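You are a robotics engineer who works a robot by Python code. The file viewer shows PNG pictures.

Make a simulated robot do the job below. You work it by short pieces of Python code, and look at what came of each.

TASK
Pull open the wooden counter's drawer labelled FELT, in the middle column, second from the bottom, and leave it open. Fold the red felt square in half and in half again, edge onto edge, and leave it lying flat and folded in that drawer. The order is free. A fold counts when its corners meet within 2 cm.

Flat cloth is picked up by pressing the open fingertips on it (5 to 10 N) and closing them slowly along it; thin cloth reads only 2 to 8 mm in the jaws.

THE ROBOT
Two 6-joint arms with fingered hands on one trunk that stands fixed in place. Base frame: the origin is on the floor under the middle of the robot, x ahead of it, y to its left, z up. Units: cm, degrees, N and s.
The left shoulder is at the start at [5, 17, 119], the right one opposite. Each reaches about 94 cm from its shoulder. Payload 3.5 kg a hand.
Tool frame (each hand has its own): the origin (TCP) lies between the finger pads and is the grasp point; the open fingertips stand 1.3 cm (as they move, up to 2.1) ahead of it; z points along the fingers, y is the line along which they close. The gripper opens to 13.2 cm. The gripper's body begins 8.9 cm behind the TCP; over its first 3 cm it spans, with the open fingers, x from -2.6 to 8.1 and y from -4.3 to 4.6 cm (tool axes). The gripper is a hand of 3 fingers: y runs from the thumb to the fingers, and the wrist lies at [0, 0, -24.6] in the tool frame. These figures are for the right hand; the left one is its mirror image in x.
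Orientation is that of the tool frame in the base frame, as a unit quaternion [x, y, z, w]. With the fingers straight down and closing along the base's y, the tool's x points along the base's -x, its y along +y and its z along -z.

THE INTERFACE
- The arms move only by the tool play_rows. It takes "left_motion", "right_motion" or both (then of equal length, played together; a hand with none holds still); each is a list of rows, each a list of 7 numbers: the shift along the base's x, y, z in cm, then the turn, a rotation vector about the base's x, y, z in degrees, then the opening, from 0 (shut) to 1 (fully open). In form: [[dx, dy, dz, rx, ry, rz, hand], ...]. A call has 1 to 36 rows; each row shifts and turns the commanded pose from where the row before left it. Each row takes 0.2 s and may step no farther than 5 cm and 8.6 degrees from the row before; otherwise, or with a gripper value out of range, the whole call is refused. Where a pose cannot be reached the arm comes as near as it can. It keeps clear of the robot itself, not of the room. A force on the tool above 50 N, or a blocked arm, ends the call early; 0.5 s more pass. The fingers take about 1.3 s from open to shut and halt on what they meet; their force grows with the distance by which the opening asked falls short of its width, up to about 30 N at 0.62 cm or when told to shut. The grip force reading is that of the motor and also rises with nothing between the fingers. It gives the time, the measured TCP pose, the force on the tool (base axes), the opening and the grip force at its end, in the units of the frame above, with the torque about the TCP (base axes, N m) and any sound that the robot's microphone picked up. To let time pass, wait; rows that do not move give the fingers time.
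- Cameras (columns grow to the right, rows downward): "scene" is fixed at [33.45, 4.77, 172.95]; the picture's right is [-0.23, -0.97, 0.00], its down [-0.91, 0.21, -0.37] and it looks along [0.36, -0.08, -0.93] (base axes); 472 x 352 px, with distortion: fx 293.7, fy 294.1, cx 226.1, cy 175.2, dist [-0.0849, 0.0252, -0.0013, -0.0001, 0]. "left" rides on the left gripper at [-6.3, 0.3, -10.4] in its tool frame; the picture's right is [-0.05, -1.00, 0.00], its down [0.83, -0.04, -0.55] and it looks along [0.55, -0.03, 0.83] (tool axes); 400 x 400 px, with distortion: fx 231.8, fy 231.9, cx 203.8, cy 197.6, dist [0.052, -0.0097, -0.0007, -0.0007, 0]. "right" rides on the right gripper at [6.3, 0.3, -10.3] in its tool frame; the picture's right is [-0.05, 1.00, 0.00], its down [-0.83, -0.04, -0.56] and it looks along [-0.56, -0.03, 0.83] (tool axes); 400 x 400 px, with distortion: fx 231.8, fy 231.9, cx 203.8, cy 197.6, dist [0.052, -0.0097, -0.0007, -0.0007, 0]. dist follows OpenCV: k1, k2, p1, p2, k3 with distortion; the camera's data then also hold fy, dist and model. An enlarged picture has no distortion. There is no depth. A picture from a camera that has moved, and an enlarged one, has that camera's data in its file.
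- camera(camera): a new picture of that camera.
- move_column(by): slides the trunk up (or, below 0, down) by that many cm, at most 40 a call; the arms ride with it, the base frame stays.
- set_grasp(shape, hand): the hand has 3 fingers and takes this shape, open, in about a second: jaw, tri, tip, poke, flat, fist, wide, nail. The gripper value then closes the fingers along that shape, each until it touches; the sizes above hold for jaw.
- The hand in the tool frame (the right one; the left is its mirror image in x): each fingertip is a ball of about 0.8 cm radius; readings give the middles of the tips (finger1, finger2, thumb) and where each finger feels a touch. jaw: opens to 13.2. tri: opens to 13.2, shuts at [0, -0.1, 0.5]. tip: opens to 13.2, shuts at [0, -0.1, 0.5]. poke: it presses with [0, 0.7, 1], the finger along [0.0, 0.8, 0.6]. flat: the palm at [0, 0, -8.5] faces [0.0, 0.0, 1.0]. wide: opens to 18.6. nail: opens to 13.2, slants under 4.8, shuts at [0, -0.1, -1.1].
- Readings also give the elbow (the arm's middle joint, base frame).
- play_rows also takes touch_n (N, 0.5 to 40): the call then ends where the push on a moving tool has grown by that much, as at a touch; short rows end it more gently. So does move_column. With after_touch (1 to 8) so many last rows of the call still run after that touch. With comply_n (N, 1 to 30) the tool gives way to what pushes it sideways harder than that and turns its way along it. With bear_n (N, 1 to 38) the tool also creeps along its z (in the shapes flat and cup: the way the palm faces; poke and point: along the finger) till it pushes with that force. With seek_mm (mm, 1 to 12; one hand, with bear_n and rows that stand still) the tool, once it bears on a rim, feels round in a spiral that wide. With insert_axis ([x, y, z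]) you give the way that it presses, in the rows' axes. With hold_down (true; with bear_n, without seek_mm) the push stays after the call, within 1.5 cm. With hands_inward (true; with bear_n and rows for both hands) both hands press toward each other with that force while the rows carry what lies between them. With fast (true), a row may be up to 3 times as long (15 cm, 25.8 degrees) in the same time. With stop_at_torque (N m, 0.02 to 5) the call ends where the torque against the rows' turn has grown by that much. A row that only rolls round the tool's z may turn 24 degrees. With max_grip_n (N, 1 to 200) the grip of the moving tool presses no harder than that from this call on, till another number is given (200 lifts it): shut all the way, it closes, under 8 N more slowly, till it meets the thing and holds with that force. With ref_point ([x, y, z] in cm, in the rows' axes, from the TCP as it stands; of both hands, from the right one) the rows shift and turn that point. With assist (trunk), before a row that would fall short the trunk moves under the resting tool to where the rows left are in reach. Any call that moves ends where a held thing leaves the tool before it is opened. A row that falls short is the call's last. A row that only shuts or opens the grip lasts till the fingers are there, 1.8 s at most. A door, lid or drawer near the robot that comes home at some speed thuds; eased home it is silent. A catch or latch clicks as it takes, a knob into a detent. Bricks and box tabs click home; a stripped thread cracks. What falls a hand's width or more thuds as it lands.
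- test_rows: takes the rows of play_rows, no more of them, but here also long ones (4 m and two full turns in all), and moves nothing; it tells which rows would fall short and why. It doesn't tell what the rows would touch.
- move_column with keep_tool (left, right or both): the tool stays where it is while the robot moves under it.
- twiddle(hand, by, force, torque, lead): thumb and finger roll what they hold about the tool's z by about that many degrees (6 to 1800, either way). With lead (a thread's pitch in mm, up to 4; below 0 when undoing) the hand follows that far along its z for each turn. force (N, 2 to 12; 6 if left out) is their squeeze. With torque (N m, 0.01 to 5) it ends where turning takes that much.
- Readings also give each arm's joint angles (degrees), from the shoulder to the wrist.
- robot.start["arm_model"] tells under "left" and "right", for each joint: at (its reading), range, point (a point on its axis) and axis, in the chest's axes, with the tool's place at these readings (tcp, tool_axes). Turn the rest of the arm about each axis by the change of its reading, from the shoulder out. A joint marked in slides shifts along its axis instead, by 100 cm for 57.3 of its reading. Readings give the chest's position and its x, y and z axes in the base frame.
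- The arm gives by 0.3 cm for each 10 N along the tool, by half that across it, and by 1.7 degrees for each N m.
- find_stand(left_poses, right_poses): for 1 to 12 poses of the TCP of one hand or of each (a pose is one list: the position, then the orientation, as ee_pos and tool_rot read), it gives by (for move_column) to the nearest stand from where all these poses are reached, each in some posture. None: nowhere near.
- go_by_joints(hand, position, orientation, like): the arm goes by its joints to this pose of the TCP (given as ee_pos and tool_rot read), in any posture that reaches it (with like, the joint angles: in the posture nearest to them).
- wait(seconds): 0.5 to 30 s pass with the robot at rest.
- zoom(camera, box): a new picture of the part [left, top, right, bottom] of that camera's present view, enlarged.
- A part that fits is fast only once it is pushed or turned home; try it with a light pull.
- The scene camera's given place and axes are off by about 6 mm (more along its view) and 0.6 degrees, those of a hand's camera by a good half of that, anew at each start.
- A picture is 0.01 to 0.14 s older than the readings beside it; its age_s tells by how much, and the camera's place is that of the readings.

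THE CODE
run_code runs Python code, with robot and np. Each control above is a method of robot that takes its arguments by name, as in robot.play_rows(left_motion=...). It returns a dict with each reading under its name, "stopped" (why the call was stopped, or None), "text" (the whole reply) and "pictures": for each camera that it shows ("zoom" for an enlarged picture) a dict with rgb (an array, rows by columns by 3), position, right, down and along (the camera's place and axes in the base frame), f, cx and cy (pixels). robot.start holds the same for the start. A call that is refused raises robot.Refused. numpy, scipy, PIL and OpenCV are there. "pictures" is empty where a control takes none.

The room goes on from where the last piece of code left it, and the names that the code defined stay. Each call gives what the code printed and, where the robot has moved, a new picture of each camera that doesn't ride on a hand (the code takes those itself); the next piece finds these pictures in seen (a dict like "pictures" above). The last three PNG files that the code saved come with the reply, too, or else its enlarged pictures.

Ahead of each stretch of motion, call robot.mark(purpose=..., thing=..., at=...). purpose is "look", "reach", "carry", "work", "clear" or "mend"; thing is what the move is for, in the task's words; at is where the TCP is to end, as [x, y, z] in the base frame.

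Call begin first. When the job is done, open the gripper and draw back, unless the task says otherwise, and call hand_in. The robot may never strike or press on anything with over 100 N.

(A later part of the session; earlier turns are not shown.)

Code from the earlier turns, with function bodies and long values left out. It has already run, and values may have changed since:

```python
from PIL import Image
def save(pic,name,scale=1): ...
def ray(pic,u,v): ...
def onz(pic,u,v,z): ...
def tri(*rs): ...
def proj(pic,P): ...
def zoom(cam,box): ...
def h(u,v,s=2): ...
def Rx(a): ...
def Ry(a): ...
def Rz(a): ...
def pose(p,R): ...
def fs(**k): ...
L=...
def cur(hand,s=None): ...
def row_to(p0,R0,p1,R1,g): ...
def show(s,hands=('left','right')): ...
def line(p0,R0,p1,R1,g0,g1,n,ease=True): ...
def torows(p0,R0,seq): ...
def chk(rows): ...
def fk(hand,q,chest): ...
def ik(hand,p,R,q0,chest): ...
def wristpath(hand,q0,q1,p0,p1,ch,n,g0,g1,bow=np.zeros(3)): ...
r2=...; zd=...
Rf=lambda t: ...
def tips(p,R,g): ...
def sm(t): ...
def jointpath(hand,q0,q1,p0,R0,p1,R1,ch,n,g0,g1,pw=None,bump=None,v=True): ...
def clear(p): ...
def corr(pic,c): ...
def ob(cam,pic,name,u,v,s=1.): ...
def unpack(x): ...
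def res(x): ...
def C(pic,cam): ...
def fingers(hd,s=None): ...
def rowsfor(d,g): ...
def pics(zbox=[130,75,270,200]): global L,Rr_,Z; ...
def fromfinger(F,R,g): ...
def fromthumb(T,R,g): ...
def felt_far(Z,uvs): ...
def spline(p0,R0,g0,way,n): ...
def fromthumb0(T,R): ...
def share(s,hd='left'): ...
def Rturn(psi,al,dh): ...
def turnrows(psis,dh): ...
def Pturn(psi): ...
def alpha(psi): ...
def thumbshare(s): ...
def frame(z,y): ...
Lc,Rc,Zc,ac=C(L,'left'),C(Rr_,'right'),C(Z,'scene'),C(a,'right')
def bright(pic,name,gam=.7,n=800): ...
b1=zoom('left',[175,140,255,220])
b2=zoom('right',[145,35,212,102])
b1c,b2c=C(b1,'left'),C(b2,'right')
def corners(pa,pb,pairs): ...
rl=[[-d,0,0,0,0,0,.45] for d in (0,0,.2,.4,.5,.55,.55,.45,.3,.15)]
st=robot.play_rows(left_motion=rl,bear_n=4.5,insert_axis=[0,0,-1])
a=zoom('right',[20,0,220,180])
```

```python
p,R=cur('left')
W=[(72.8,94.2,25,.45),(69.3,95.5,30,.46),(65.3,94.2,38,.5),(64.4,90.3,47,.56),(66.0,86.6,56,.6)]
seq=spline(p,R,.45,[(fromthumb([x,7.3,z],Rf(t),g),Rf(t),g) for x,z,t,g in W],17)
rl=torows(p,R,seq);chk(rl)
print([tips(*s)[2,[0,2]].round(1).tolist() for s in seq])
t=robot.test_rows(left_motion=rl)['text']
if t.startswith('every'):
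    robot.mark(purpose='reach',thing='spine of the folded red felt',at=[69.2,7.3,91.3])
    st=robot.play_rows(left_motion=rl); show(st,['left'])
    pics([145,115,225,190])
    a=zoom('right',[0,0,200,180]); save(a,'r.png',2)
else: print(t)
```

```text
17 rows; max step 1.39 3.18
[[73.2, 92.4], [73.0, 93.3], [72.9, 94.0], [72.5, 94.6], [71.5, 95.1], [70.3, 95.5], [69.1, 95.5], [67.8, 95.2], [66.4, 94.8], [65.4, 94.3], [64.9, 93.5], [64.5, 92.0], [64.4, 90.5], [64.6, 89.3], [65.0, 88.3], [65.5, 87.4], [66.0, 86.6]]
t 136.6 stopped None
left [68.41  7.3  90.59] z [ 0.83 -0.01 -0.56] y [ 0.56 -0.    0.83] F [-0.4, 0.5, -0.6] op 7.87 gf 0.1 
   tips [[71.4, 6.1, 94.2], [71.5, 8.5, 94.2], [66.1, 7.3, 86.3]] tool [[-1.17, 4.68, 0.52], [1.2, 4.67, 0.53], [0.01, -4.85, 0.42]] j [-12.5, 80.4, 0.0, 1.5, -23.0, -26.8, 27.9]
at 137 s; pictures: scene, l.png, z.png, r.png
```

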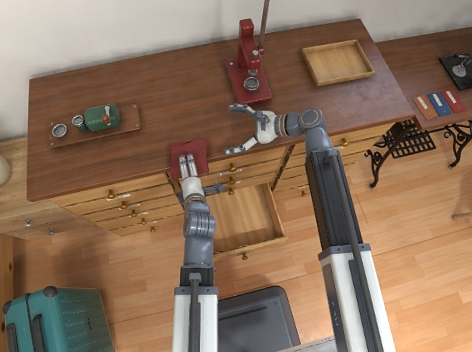

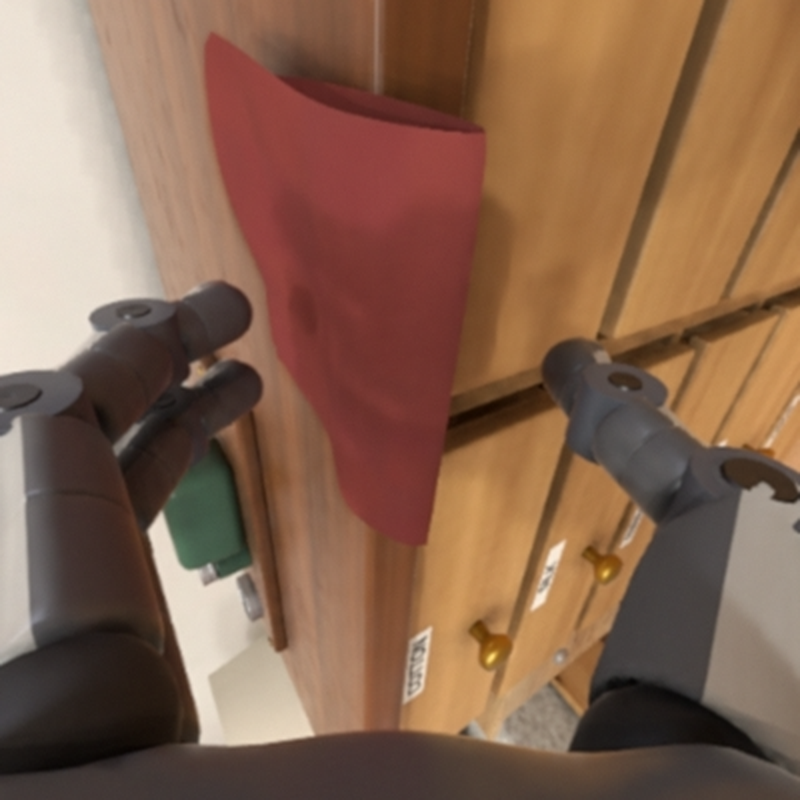

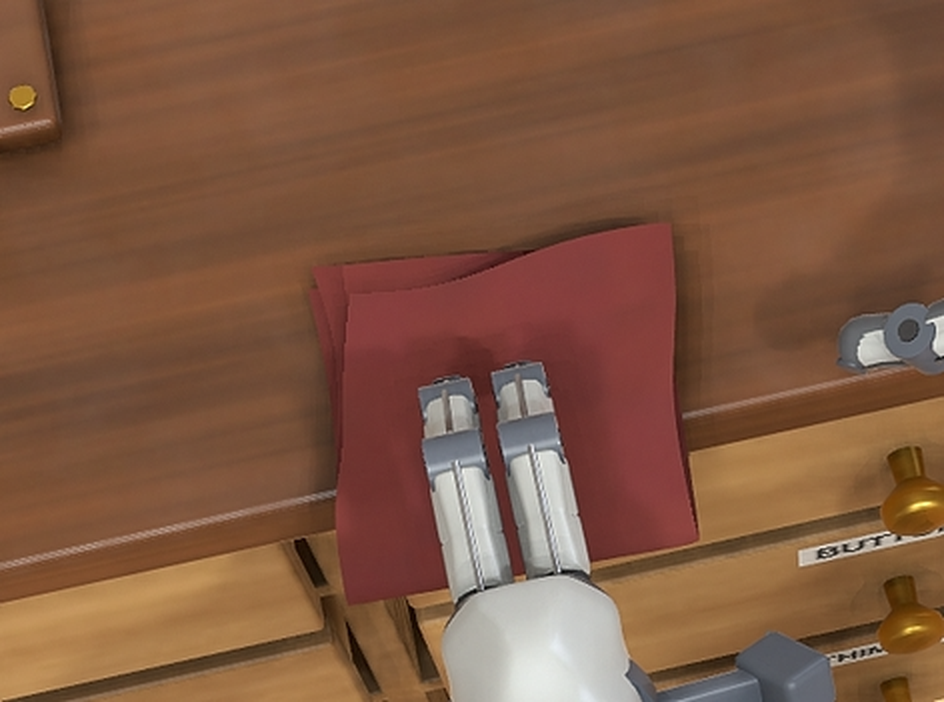

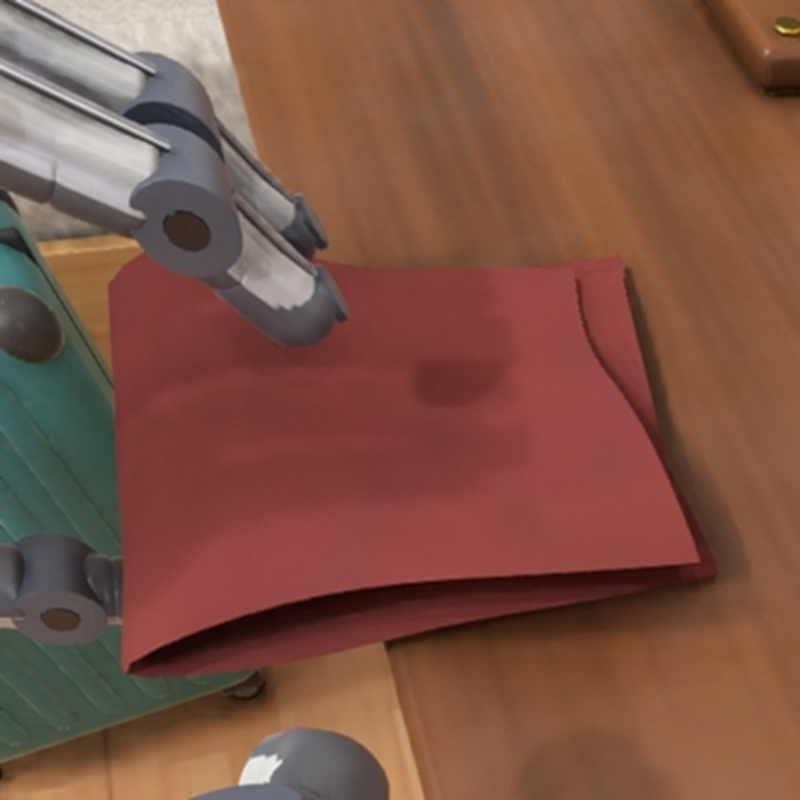

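```python
Lc,Zc,ac=C(L,'left'),C(Z,'scene'),C(a,'right')
s1=tri(ray(Lc,*h(485,131)),ray(Zc,*h(698,540)),ray(ac,*h(124,669))); s2=tri(ray(Lc,*h(425,545)),ray(Zc,*h(349,604)))
print(s1,s2)
plan=[(67.2,86.0,56.5,.62),(68.4,86.0,57,.62),(69.2,86.3,57.5,.6),(69.6,87.0,58,.54),(69.65,87.7,58,.47),(69.65,88.4,58,.41),(69.65,88.9,58,.36)]
seq=[(fromthumb([x,7.2,z],Rf(t),g),Rf(t),g) for x,z,t,g in plan]
rl=torows(*cur('left'),seq);chk(rl)
print([tips(*s)[0,[0,2]].round(1).tolist() for s in seq])
if max(s1[0][0],s2[0][0])<68.2 and min(s1[0][2],s2[0][2])>88.3:
    st=robot.play_rows(left_motion=rl); show(st,['left'])
    pics([145,115,225,190])
    a=zoom('right',[0,0,200,180]); save(a,'r.png',2)
```

```text
(array([66.4688106 ,  1.78238499, 90.56455441]), [0.08, 0.04, 0.1]) (array([67.08656083, 13.31293645, 90.23236821]), [0.02, 0.02])
7 rows; max step 1.23 0.5
[[72.8, 94.2], [73.9, 94.3], [74.5, 94.4], [74.4, 94.5], [73.9, 94.4], [73.5, 94.4], [73.2, 94.4]]
t 138.4 stopped None
left [71.08  7.21 91.72] z [ 0.85  0.   -0.53] y [0.53 0.   0.85] F [-0.5, 0.2, -0.1] op 4.87 gf 0.0 
   tips [[73.2, 6.1, 94.2], [73.3, 8.3, 94.2], [69.7, 7.2, 88.8]] tool [[-1.15, 3.27, 0.47], [1.11, 3.28, 0.5], [-0.03, -3.25, 0.4]] j [-12.3, 81.7, 0.0, 2.7, -23.9, -26.5, 28.3]
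at 138 s; pictures: scene, l.png, z.png, r.png
```

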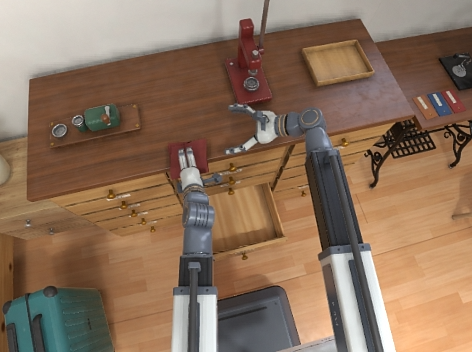

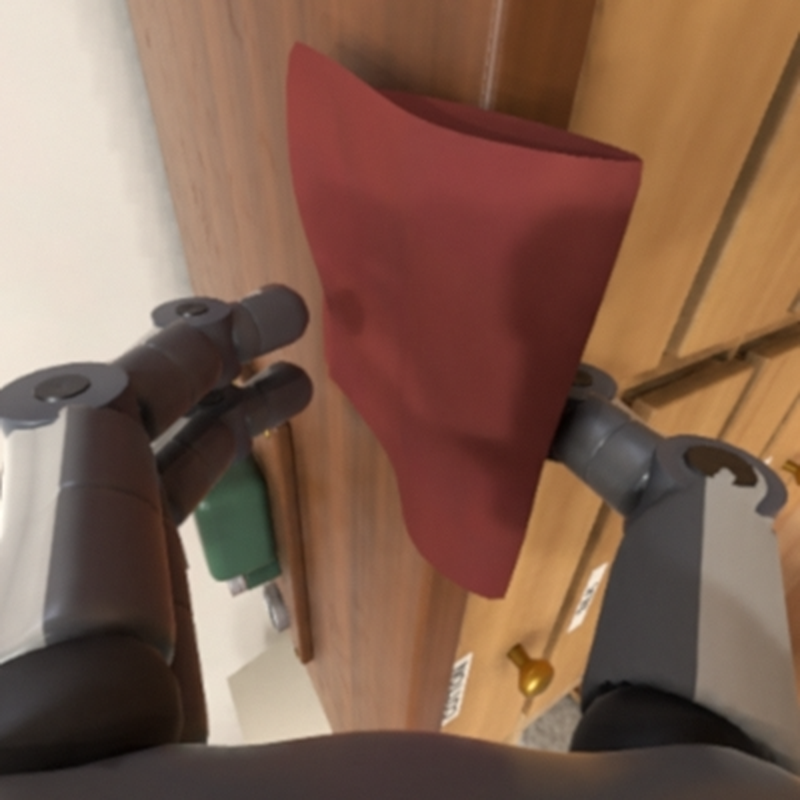

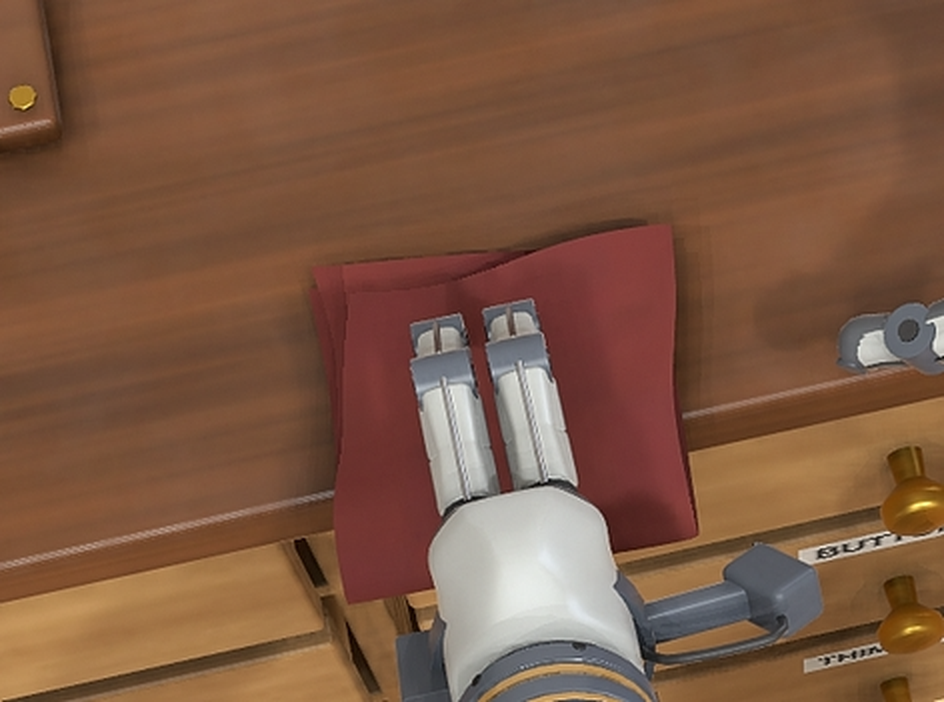

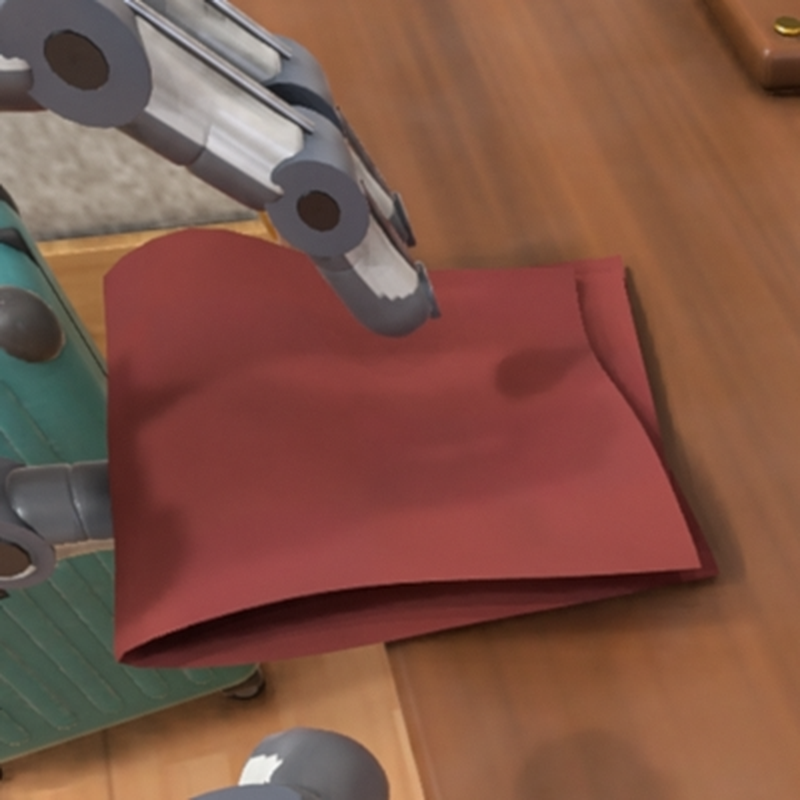

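```python
plan=[(69.6,89.0,61,.33),(69.6,89.1,65,.27),(69.6,89.2,69,.21),(69.6,89.3,72,.16),(69.6,89.45,73,.12),(69.6,89.55,73,.08),(69.6,89.65,73,.04),(69.6,89.7,73,0),(69.6,89.7,73,0),(69.6,89.7,73,0),(69.6,89.7,73,0)]
seq=[(fromthumb([x,7.25,z],Rf(t),g),Rf(t),g) for x,z,t,g in plan]
rl=torows(*cur('left'),seq);chk(rl)
print([tips(*s)[0,[0,2]].round(1).tolist() for s in seq])
q=np.array(st['left_joint angles'],float); ch=np.array(st['chest position'],float); print(ik('left',seq[-1][0],seq[-1][1],q,ch).round())
t=robot.test_rows(left_motion=rl)['text'];print(t)
if t.startswith('every'):
    robot.mark(purpose='reach',thing='spine of the folded red felt',at=seq[-1][0].tolist())
    st=robot.play_rows(left_motion=rl); show(st,['left'])
    pics([145,115,225,190])
    a=zoom('right',[0,0,200,180]); save(a,'r.png',2)
```

```text
11 rows; max step 0.42 4.0
[[72.6, 94.3], [71.9, 93.9], [71.3, 93.4], [70.9, 92.9], [70.7, 92.6], [70.5, 92.2], [70.4, 91.8], [70.2, 91.3], [70.2, 91.3], [70.2, 91.3], [70.2, 91.3]]
[-13.  71.   0.   1. -95. -13.  99.]
every row is in reach
left fingertips at the last pose, as now bent (base frame): [[70.9, 6.1, 93.8], [70.9, 8.5, 93.9], [68.9, 7.3, 87.6]]
t 141.1 stopped None
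left [69.59  7.18 90.9 ] z [ 0.96 -0.01 -0.29] y [0.29 0.   0.96] F [0.8, -0.1, 3.1] op 0.0 gf 15.1 
   tips [[70.4, 6.0, 91.4], [70.5, 8.4, 91.9], [69.7, 7.2, 89.6]] tool [[-1.17, 0.76, 0.65], [1.19, 1.22, 0.58], [0.04, -1.22, 0.46]] j [-13.2, 71.8, 0.0, 1.2, -95.5, -12.4, 99.6]
at 141 s; pictures: scene, l.png, z.png, r.png
```

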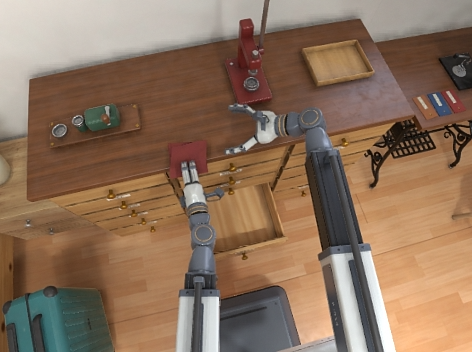

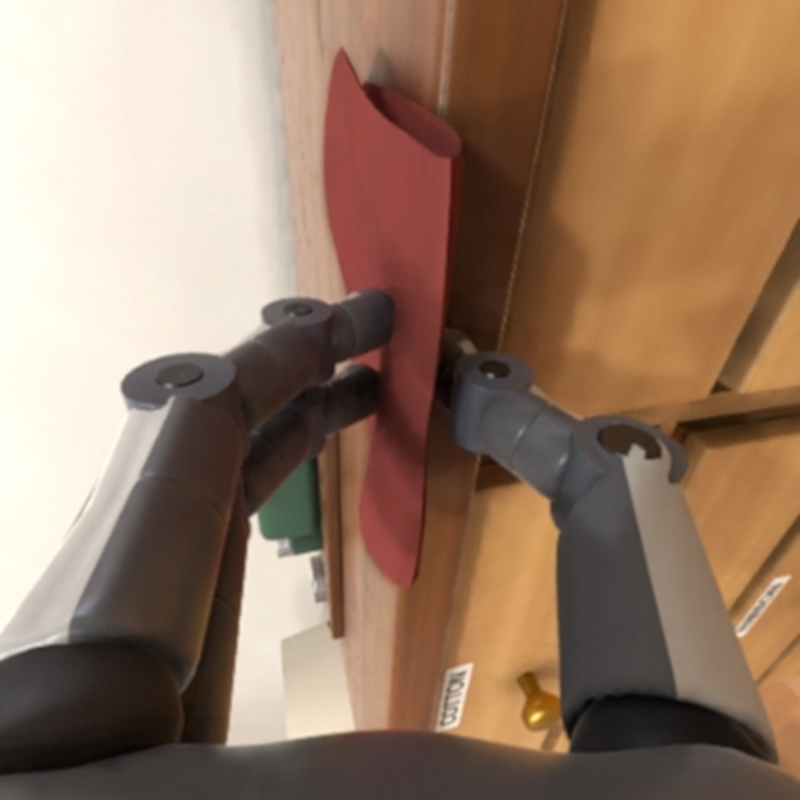

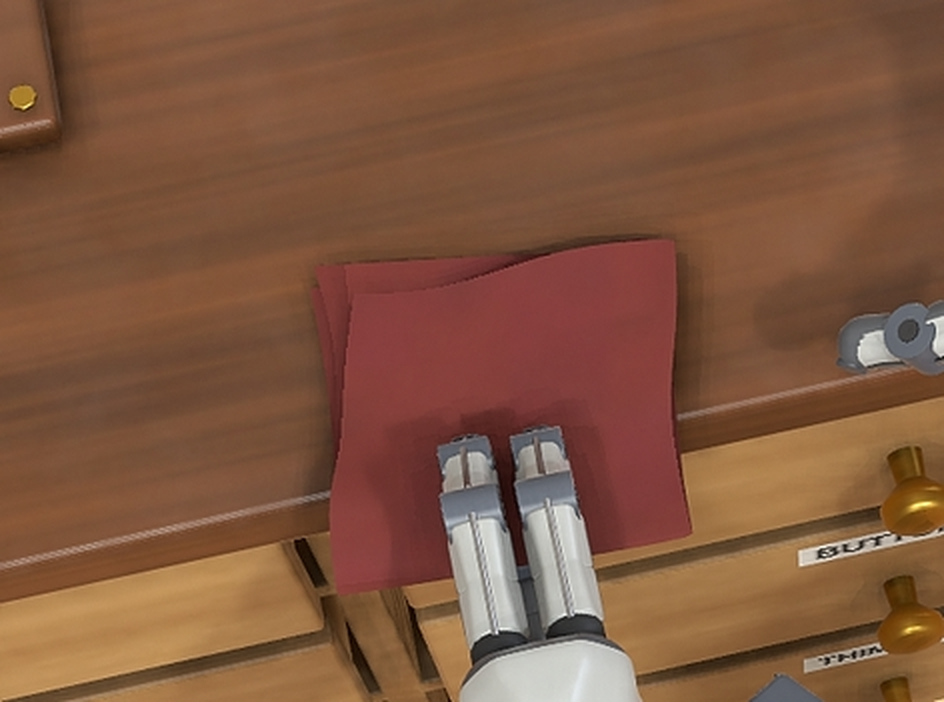

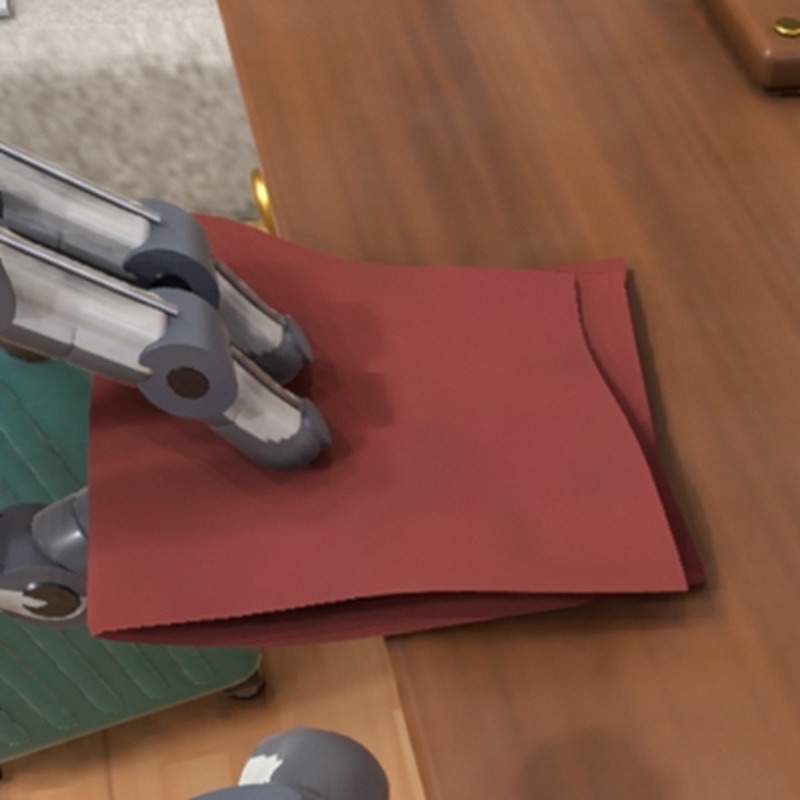

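```python
zdc,r2c=C(zd,'scene'),C(r2,'right')
def onx(pic,u,v,x): o,d=ray(pic,*h(u,v)); return o+d*(x-o[0])/d[0]
def yzline(pa,ua,pb,ub):
    (o1,d1),(o2,d2)=ray(pa,*h(*ua)),ray(pb,*h(*ub))
    s=np.linalg.solve(np.c_[d1[1:],-d2[1:]],(o2-o1)[1:]); return (o1+s[0]*d1).round(1),(o2+s[1]*d2).round(1)
print('left floor edge',yzline(zdc,(240,440),r2c,(690,140)))
print('left wall top',yzline(zdc,(222,440),r2c,(772,120)))
print('right wall top',yzline(zdc,(733,320),r2c,(441,140)))
print('front top corner R',tri(ray(zdc,*h(797,481)),ray(r2c,*h(433,3))))
print('front top',onx(zdc,250,618,46.1).round(1),onx(zdc,798,484,46.1).round(1))
for zz in (29,30,31): print(zz,onz(zdc,*h(690,340),zz).round(1))
Rd=lambda t,yaw=-90: Rz(yaw)*Rf(t)
pl,Rl=cur('left');pr,Rr=cur('right')
wayL=[(pl+[-.3,0,1.8],Rf(70),0),([66,5.5,94],Rd(62,-12),0),([61.5,1,92.5],Rd(54,-42),0),([60,-4,86],Rd(48,-72),0),([60,-6,80],Rd(45,-85),0)]
N=26
seqL=spline(pl,Rl,0,wayL,N)
seqR=spline(pr,Rr,.9,[(pr+[-5,-7,2.5],Rr,.9),([60,-29,101],Rr,.9),([58,-33,101],Rr,.9)],N)
rl=torows(pl,Rl,seqL);rr=torows(pr,Rr,seqR);chk(rl);chk(rr)
q=np.array(st['left_joint angles'],float)
for s in seqL[1::3]:
    q=ik('left',s[0],s[1],q,ch); print(q.round(),s[0].round(1),'cloth end',(s[0]+s[1].apply([5.5,0,9])).round(1))
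print(robot.test_rows(left_motion=rl,right_motion=rr)['text'])
```

```text
left floor edge (array([62.5, 11.3, 30.2]), array([63.9, 11.3, 30.2]))
left wall top (array([59.5, 11.9, 45.9]), array([60.5, 11.9, 45.9]))
right wall top (array([ 59.9, -26.2,  43.6]), array([ 60.1, -26.2,  43.6]))
front top corner R (array([ 47.51826346, -26.99190701,  44.35125324]), [0.01, 0.01])
front top [46.1 11.8 56.1] [ 46.1 -24.4  55.1]
29 [ 62.1 -25.8  29. ]
30 [ 61.9 -25.6  30. ]
31 [ 61.7 -25.4  31. ]
26 rows; max step 1.43 5.17
26 rows; max step 1.49 0.0
[-13.  75.   0.   1. -68. -14.  72.] [69.4  7.2 92.6] cloth end [77.8 12.7 89.5]
[-11.  80.   0.  -0. -14. -16.  16.] [67.1  6.2 93.8] cloth end [75.9 10.7 89.9]
[ -8.  82.   0.  -1.  24. -25. -27.] [64.6  4.4 93.9] cloth end [73.7  7.1 89.3]
[ -5.  83.   0.  -1.  40. -37. -50.] [62.4  2.4 93.2] cloth end [71.7  3.  88.1]
[ -3.  83.   0.   1.  46. -50. -64.] [61.1  0.1 91.9] cloth end [70.  -1.4 86.5]
[ -3.  81.   0.   3.  49. -61. -76.] [60.3 -2.4 88.8] cloth end [68.3 -5.9 83.1]
[ -4.  79.   0.   5.  49. -67. -84.] [60.  -4.2 85.5] cloth end [67.2 -9.  79.5]
[ -5.  77.   0.   7.  48. -70. -90.] [60.  -5.4 82.5] cloth end [ 66.5 -10.9  76.3]
[ -6.  75.   0.   8.  47. -72. -93.] [60. -6. 80.] cloth end [ 66.  -11.9  73.6]
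left hand would fall short: row 5, 6, 7, 8, 9, 10, 11 (row 5: joint 3 at its end (1 is at the shoulder); short by 1.4 cm and 5.0 degrees; another posture of the arm reaches the last pose; with assist the robot looks for a place from which the rows are in reach)
left fingertips at the last pose, as now bent (base frame): [[58.8, -6.9, 80.1], [61.2, -7.0, 80.4], [59.8, -5.4, 78.7]]
right fingertips at the last pose, as now bent (base frame): [[64.5, -34.3, 102.9], [64.6, -35.5, 100.8], [51.9, -30.2, 99.6]]
at 141 s; pictures: scene
```

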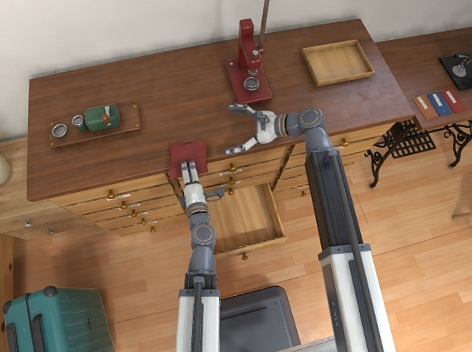

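```python
wayL=[(pl+[0,-.2,2.2],Rd(70,-2),0),([68.6,5.3,95.6],Rd(63,-20),0),([65,1.5,96],Rd(57,-48),0),([61.3,-4,91.5],Rd(52,-73),0),([60,-9,85],Rd(49,-85),0),([60,-12,79],Rd(48,-88),0)]
N=28
seqL=spline(pl,Rl,0,wayL,N)
seqR=spline(pr,Rr,.9,[(pr+[-4,-10,3],Rr,.9),([61,-30,101.5],Rr,.9),([58,-34,101.5],Rr,.9)],N)
rl=torows(pl,Rl,seqL);rr=torows(pr,Rr,seqR);chk(rl);chk(rr)
q=np.array(st['left_joint angles'],float)
for s,s2 in zip(seqL[1::2],seqR[1::2]):
    q=ik('left',s[0],s[1],q,ch); print(q.round(1),s[0].round(1),'cloth corner',(s[0]+s[1].apply([5.5,0,9])).round(1),'R',s2[0].round())
print(robot.test_rows(left_motion=rl,right_motion=rr)['text'])
```

```text
28 rows; max step 1.89 5.92
28 rows; max step 1.44 0.0
[-12.7  75.6   0.    1.  -62.2 -11.8  65.5] [69.6  7.  92.9] cloth corner [78.2 12.3 89.9] R [76. -9. 97.]
[-10.6  79.2   0.    0.8 -16.8 -12.6  17.8] [69.4  6.5 94.3] cloth corner [78.3 11.  90.9] R [ 75. -11.  97.]
[ -6.7  82.4   0.    0.7  26.1 -20.9 -29.1] [68.8  5.6 95.4] cloth corner [78.2  8.6 91.5] R [ 75. -13.  98.]
[ -3.6  84.3   0.    1.1  41.1 -31.9 -48.2] [67.9  4.5 95.8] cloth corner [77.5  5.8 91.4] R [ 74. -15.  98.]
[ -1.3  85.7   0.    1.7  47.8 -43.5 -59.5] [66.5  3.1 95.9] cloth corner [75.9  2.7 91.3] R [ 72. -17.  99.]
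[ -0.2  86.9   0.    2.5  50.6 -54.4 -67.1] [64.9  1.4 96. ] cloth corner [74.  -0.7 91.1] R [ 71. -20. 100.]
[ -0.5  86.4   0.    3.6  51.9 -63.5 -74.4] [63.2 -0.8 94.7] cloth corner [71.6 -4.5 89.5] R [ 69. -22. 100.]
[ -2.1  84.6   0.    4.8  51.9 -69.6 -80.8] [61.6 -3.2 92.3] cloth corner [69.2 -8.1 86.8] R [ 67. -24. 101.]
[ -4.1  82.8   0.    5.7  51.3 -72.2 -84.8] [60.8 -5.4 90. ] cloth corner [ 67.7 -11.   84.4] R [ 65. -26. 101.]
[ -6.2  80.8   0.    6.6  50.7 -73.2 -87.9] [60.2 -7.3 87.5] cloth corner [ 66.6 -13.3  81.7] R [ 63. -28. 101.]
[ -7.9  78.7   0.    7.4  50.3 -72.9 -90.1] [60.  -8.9 85.1] cloth corner [ 66.1 -15.2  79.2] R [ 62. -29. 101.]
[ -9.3  76.8   0.    8.1  50.3 -71.8 -91.7] [ 60.  -10.2  82.8] cloth corner [ 65.9 -16.6  76.9] R [ 60. -31. 102.]
[-10.4  75.    0.    8.6  50.4 -70.7 -93.1] [ 60.  -11.2  80.8] cloth corner [ 65.8 -17.7  74.8] R [ 59. -33. 102.]
[-11.2  73.4   0.    9.   50.7 -69.3 -94. ] [ 60. -12.  79.] cloth corner [ 65.7 -18.5  73. ] R [ 58. -34. 102.]
every row is in reach
left fingertips at the last pose, as now bent (base frame): [[58.7, -12.9, 79.1], [61.1, -13.1, 79.4], [59.9, -11.4, 77.7]]
right fingertips at the last pose, as now bent (base frame): [[64.5, -35.3, 103.4], [64.5, -36.5, 101.3], [51.9, -31.2, 100.1]]
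at 141 s; pictures: scene
```

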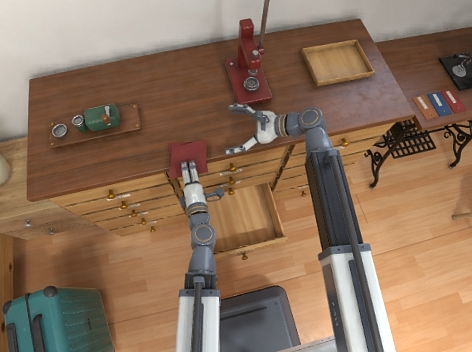

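```python
wayL=[(pl+[0,-.2,2.6],Rd(70,-2),0),([68.8,5.3,97.3],Rd(64,-20),0),([65,1.5,98],Rd(58,-48),0),([61.3,-4,92.8],Rd(52,-73),0),([60,-9,85.5],Rd(49,-85),0),([60,-12,79],Rd(48,-88),0)]
seqL=spline(pl,Rl,0,wayL,N)
rl=torows(pl,Rl,seqL);chk(rl)
t=robot.test_rows(left_motion=rl,right_motion=rr)['text'];print(t)
if t.startswith('every'):
    robot.mark(purpose='carry',thing='folded red felt square',at=[60,-11,32])
    st=robot.play_rows(left_motion=rl[:7],right_motion=rr[:7]); show(st,['left'])
    pics([145,105,235,190])
    a=zoom('right',[0,0,200,180]); save(a,'r.png',2)
```

```text
28 rows; max step 2.01 5.94
every row is in reach
left fingertips at the last pose, as now bent (base frame): [[58.7, -12.9, 79.1], [61.1, -13.1, 79.4], [59.8, -11.4, 77.7]]
right fingertips at the last pose, as now bent (base frame): [[64.5, -35.3, 103.4], [64.5, -36.5, 101.3], [51.9, -31.2, 100.1]]
t 142.9 stopped None
left [68.58  5.19 97.47] z [ 0.83 -0.33 -0.45] y [ 0.41 -0.17  0.89] F [-0.1, 0.5, -0.5] op 0.03 gf 14.7 
   tips [[69.0, 3.7, 98.0], [70.0, 5.9, 98.1], [68.6, 5.3, 96.4]] tool [[-1.21, 0.86, 0.59], [1.2, 1.01, 0.61], [0.06, -1.01, 0.47]] j [-4.8, 85.6, 0.0, 0.7, 34.4, -27.6, -39.2]
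at 143 s; pictures: scene, l.png, z.png, r.png
```

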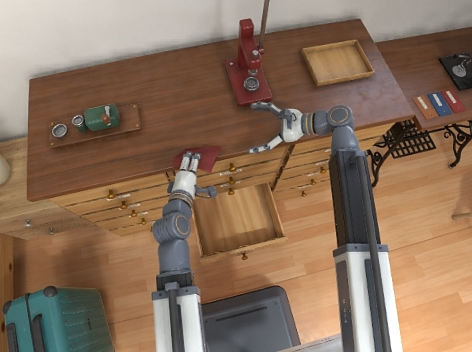

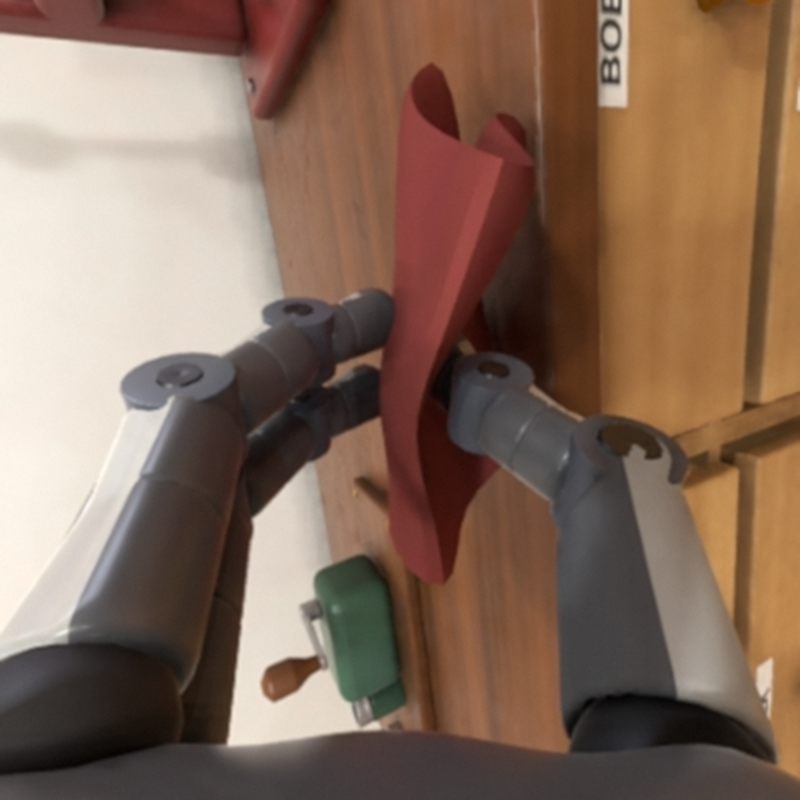

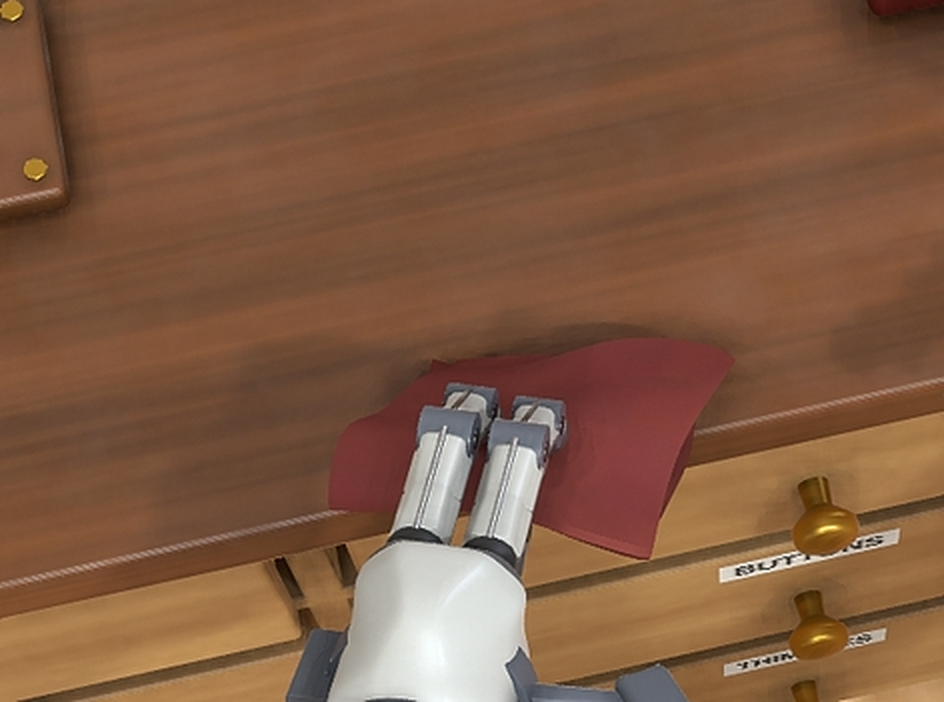

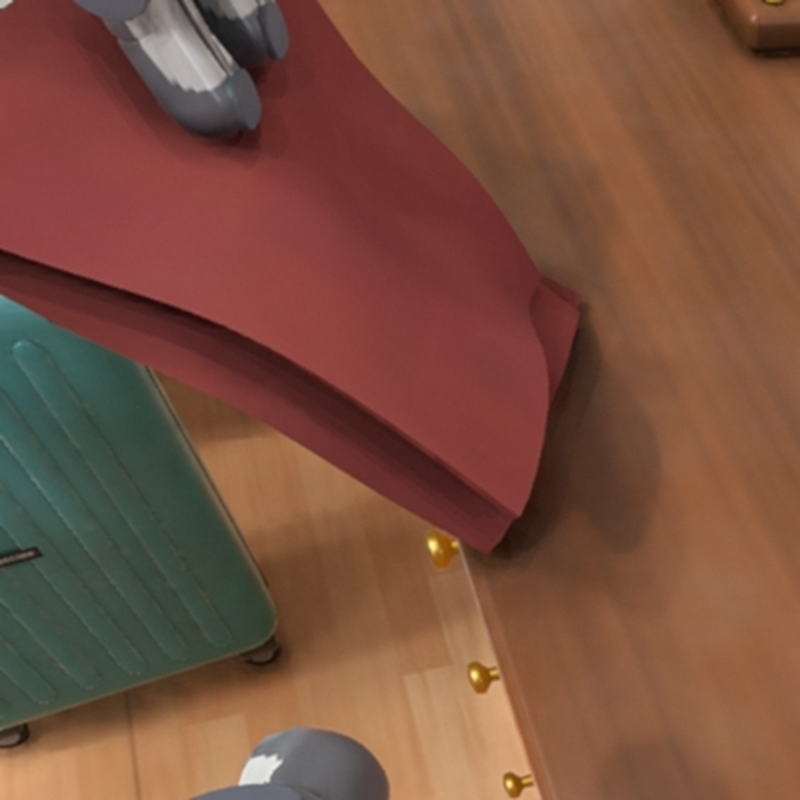

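```python
rl2=[list(r) for r in rl[7:]]
for i,dz in ((0,.6),(1,.5),(2,.2),(7,-.3),(8,-.5),(9,-.5)): rl2[i][2]+=dz
chk(rl2)
t=robot.test_rows(left_motion=rl2,right_motion=rr[7:])['text'];print(t)
if t.startswith('every'):
    st=robot.play_rows(left_motion=rl2,right_motion=rr[7:]); show(st)
    pics([170,140,290,250])
```

```text
21 rows; max step 2.31 5.93
every row is in reach
left fingertips at the last pose, as now bent (base frame): [[58.7, -12.9, 79.1], [61.1, -12.9, 79.3], [59.9, -11.5, 77.8]]
right fingertips at the last pose, as now bent (base frame): [[64.5, -35.3, 103.4], [64.5, -36.5, 101.3], [51.9, -31.2, 100.1]]
t 148.1 stopped None
left [ 59.96 -11.83  78.97] z [ 0.02 -0.74 -0.67] y [ 0.02 -0.67  0.74] F [-1.0, 0.1, 0.1] op 0.08 gf 14.7 
   tips [[58.8, -12.9, 79.2], [61.2, -12.8, 79.3], [60.0, -11.5, 77.9]] tool [[-1.21, 0.86, 0.59], [1.18, 0.86, 0.53], [0.06, -1.01, 0.47]] j [-11.0, 73.5, 0.0, 8.9, 50.5, -69.5, -94.2]
right [ 58.14 -34.11 101.5 ] z [ 0.39  0.79 -0.47] y [ 0.92 -0.35  0.17] F [1.4, 0.2, 0.5] op 12.0 gf 0.1 
   tips [[64.6, -35.4, 103.5], [64.6, -36.6, 101.4], [51.9, -31.3, 100.1]] tool [[1.25, 6.74, 0.5], [-1.1, 6.77, 0.58], [-0.01, -6.91, 0.47]] j [40.1, 91.3, 0.0, 8.5, 61.5, -103.1, -16.6]
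at 148 s; pictures: scene, l.png, r.png, z.png
```

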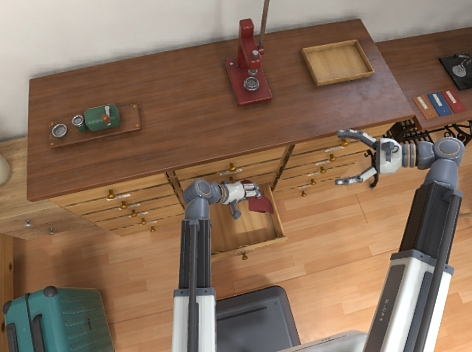

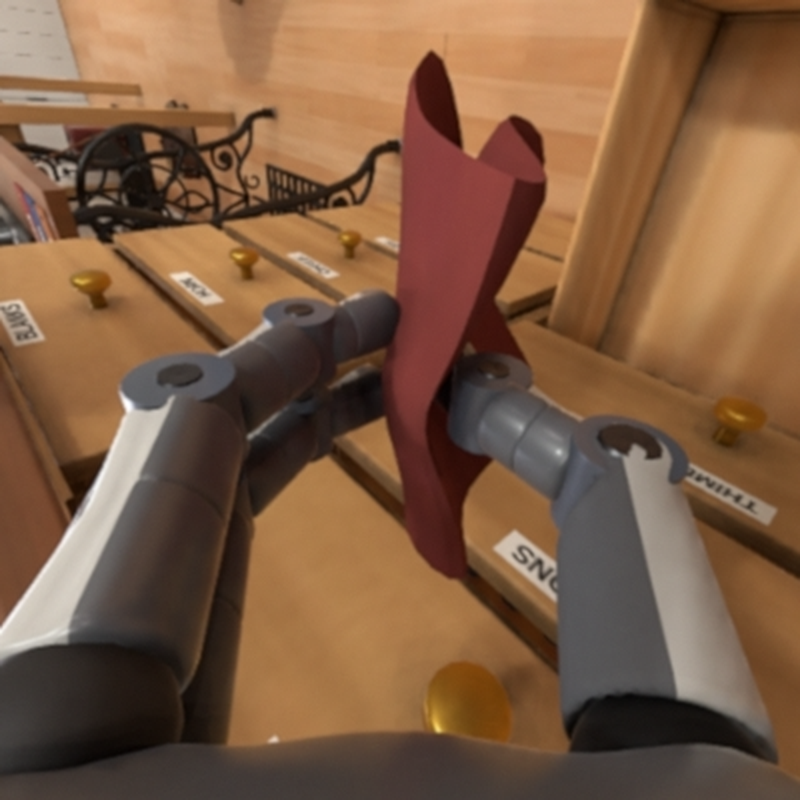

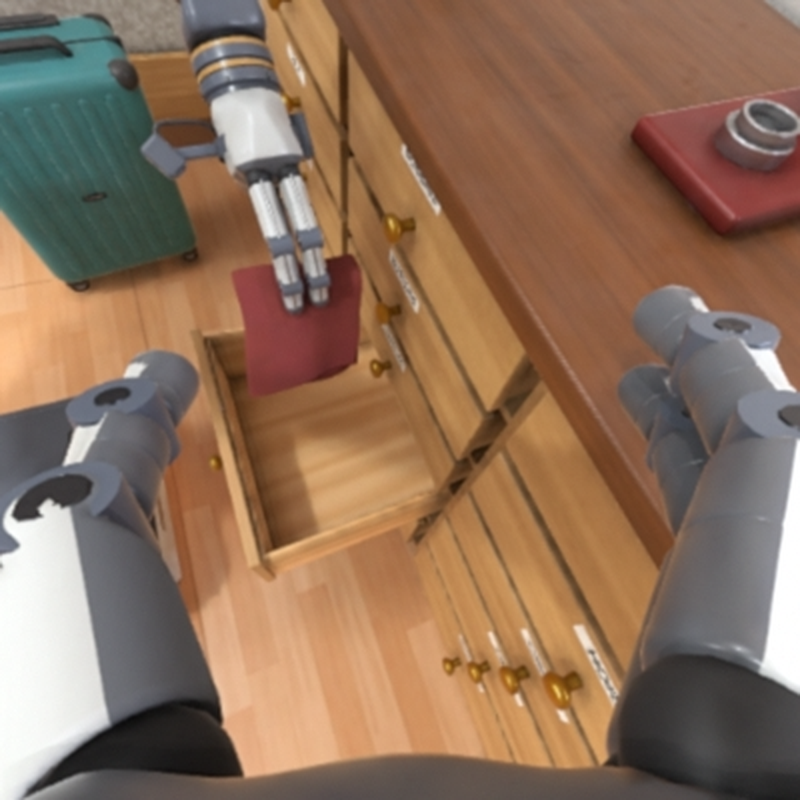

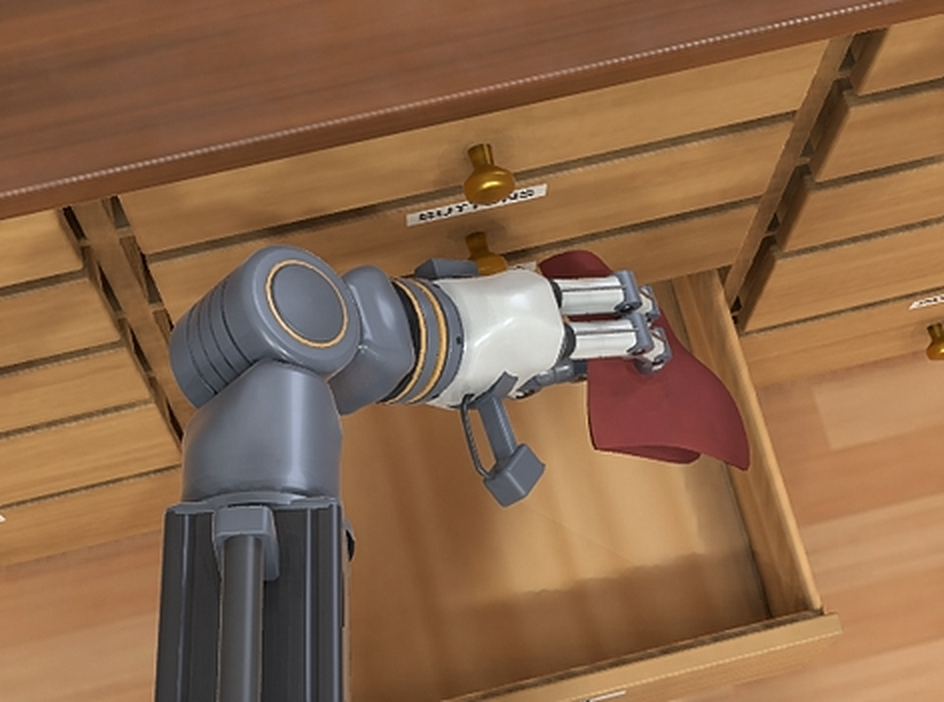

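```python
robot.mark(purpose='carry',thing='folded red felt square',at=[60,-11,32])
st=robot.move_column(by=-32); show(st); print(st['chest position'])
pics([195,175,285,250])
a=zoom('right',[90,100,220,230]); bright(a,'r.png',.8)
```

```text
t 152.4 stopped None
left [ 59.82 -11.8   46.97] z [ 0.02 -0.74 -0.67] y [ 0.02 -0.67  0.74] F [0.7, 0.0, 0.2] op 0.08 gf 14.9 
   tips [[58.6, -12.9, 47.2], [61.0, -12.7, 47.3], [59.9, -11.5, 45.9]] tool [[-1.21, 0.86, 0.59], [1.18, 0.86, 0.53], [0.06, -1.01, 0.47]] j [-11.0, 73.3, 0.0, 8.9, 50.6, -69.3, -94.3]
right [ 58.09 -34.1   69.39] z [ 0.39  0.79 -0.47] y [ 0.92 -0.35  0.17] F [-0.4, 0.8, 0.0] op 12.0 gf 0.1 
   tips [[64.5, -35.4, 71.4], [64.5, -36.5, 69.3], [51.9, -31.3, 68.0]] tool [[1.25, 6.74, 0.5], [-1.1, 6.77, 0.58], [-0.01, -6.91, 0.47]] j [40.1, 91.0, 0.0, 8.5, 61.5, -103.0, -16.8]
[0.11, -0.14, 80.13]
at 152 s; pictures: scene, l.png, z.png, r.png
```

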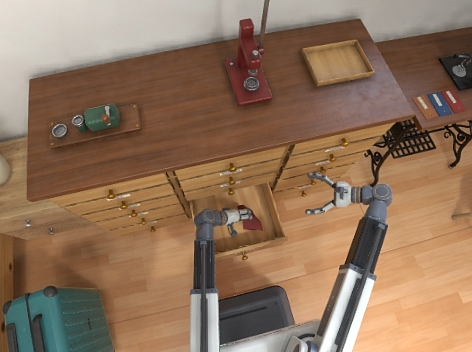

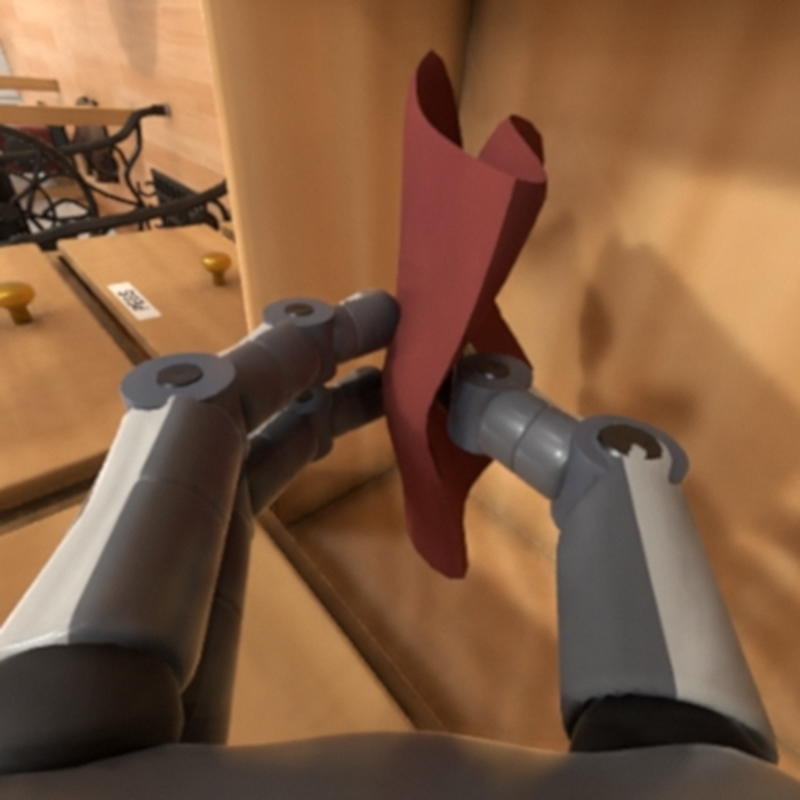

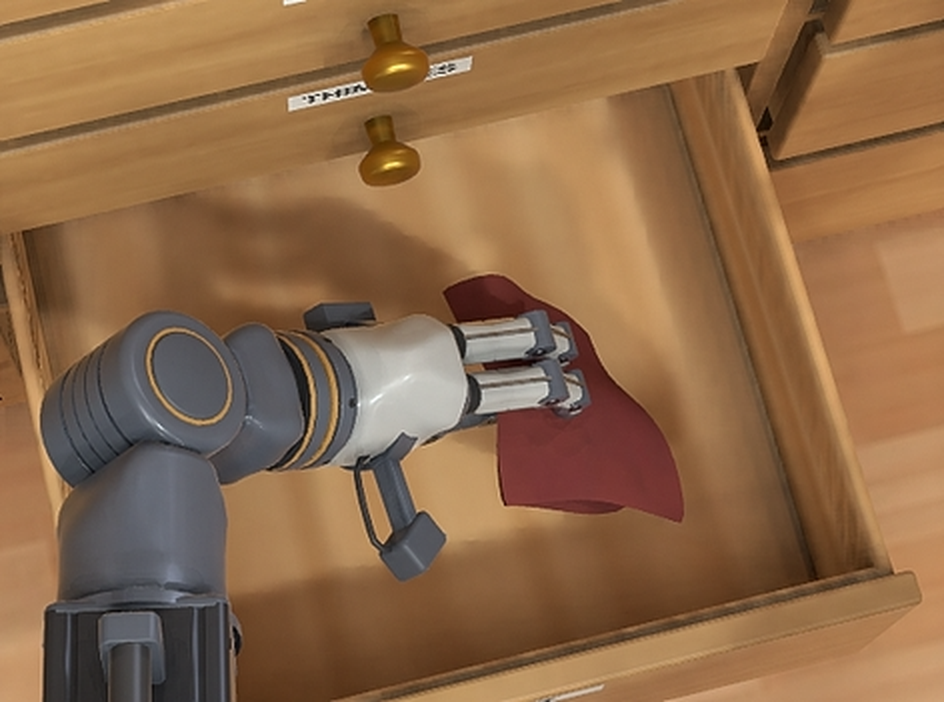

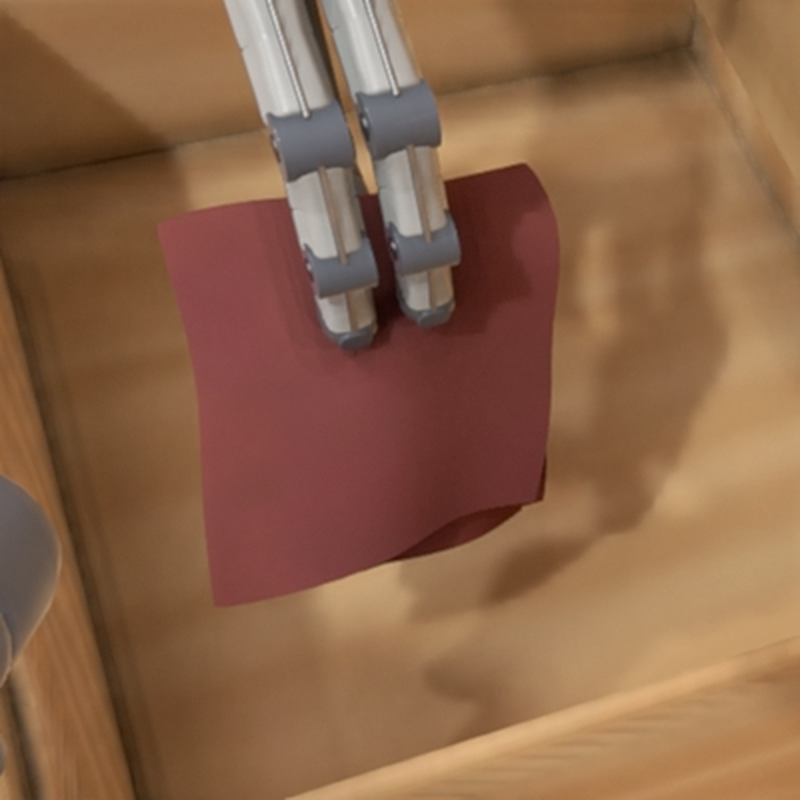

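```python
Lc,Zc,ac=C(L,'left'),C(Z,'scene'),C(a,'right')
print('upper fold corner',tri(ray(Lc,*h(432,50)),ray(Zc,*h(682,521)),ray(ac,*h(215,606))))
print('lower fold corner',tri(ray(Lc,*h(514,115)),ray(Zc,*h(622,508))))
print('spine near',tri(ray(Lc,*h(544,180)),ray(Zc,*h(505,505)),ray(ac,*h(159,224))))
print('spine far',tri(ray(Lc,*h(462,578)),ray(Zc,*h(443,293)),ray(ac,*h(526,163))))
o,d=ray(ac,*h(543,498)); p,R=cur('left')
for zz in (37,37.5,38,38.5,39,40):
    q=o+d*(zz-o[2])/d[2]; print(q.round(1),np.linalg.norm(q-p).round(1),(proj(Lc,q)*2).round(),(proj(Zc,q)*2).round())
print('floor corner',onz(ac,*h(692,47),30.2).round(1),onz(ac,*h(0,180),30.2).round(1),onz(Lc,*h(285,525),30.2).round(1))
```

```text
upper fold corner (array([ 52.89619238, -17.53769091,  41.29466653]), [0.15, 0.1, 0.09])
lower fold corner (array([ 54.4573881 , -15.20666788,  39.514587  ]), [0.06, 0.06])
spine near (array([54.56114042, -8.62357511, 47.50732193]), [0.13, 0.14, 0.07])
spine far (array([65.3311063 , -8.58493718, 46.94402649]), [0.06, 0.15, 0.11])
[ 64.2 -14.5  37. ] 11.2 [[515. 356.]] [[553. 336.]]
[ 64.  -14.8  37.5] 10.8 [[504. 354.]] [[559. 334.]]
[ 63.9 -15.1  38. ] 10.4 [[493. 353.]] [[566. 333.]]
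[ 63.8 -15.4  38.5] 10.0 [[482. 351.]] [[573. 331.]]
[ 63.7 -15.7  39. ] 9.7 [[470. 350.]] [[580. 329.]]
[ 63.5 -16.2  40. ] 9.0 [[447. 347.]] [[593. 326.]]
floor corner [81.4 11.7 30.2] [48.8 11.8 30.2] [121.2 -56.   30.2]
at 152 s; pictures: none, as the robot has not moved
```

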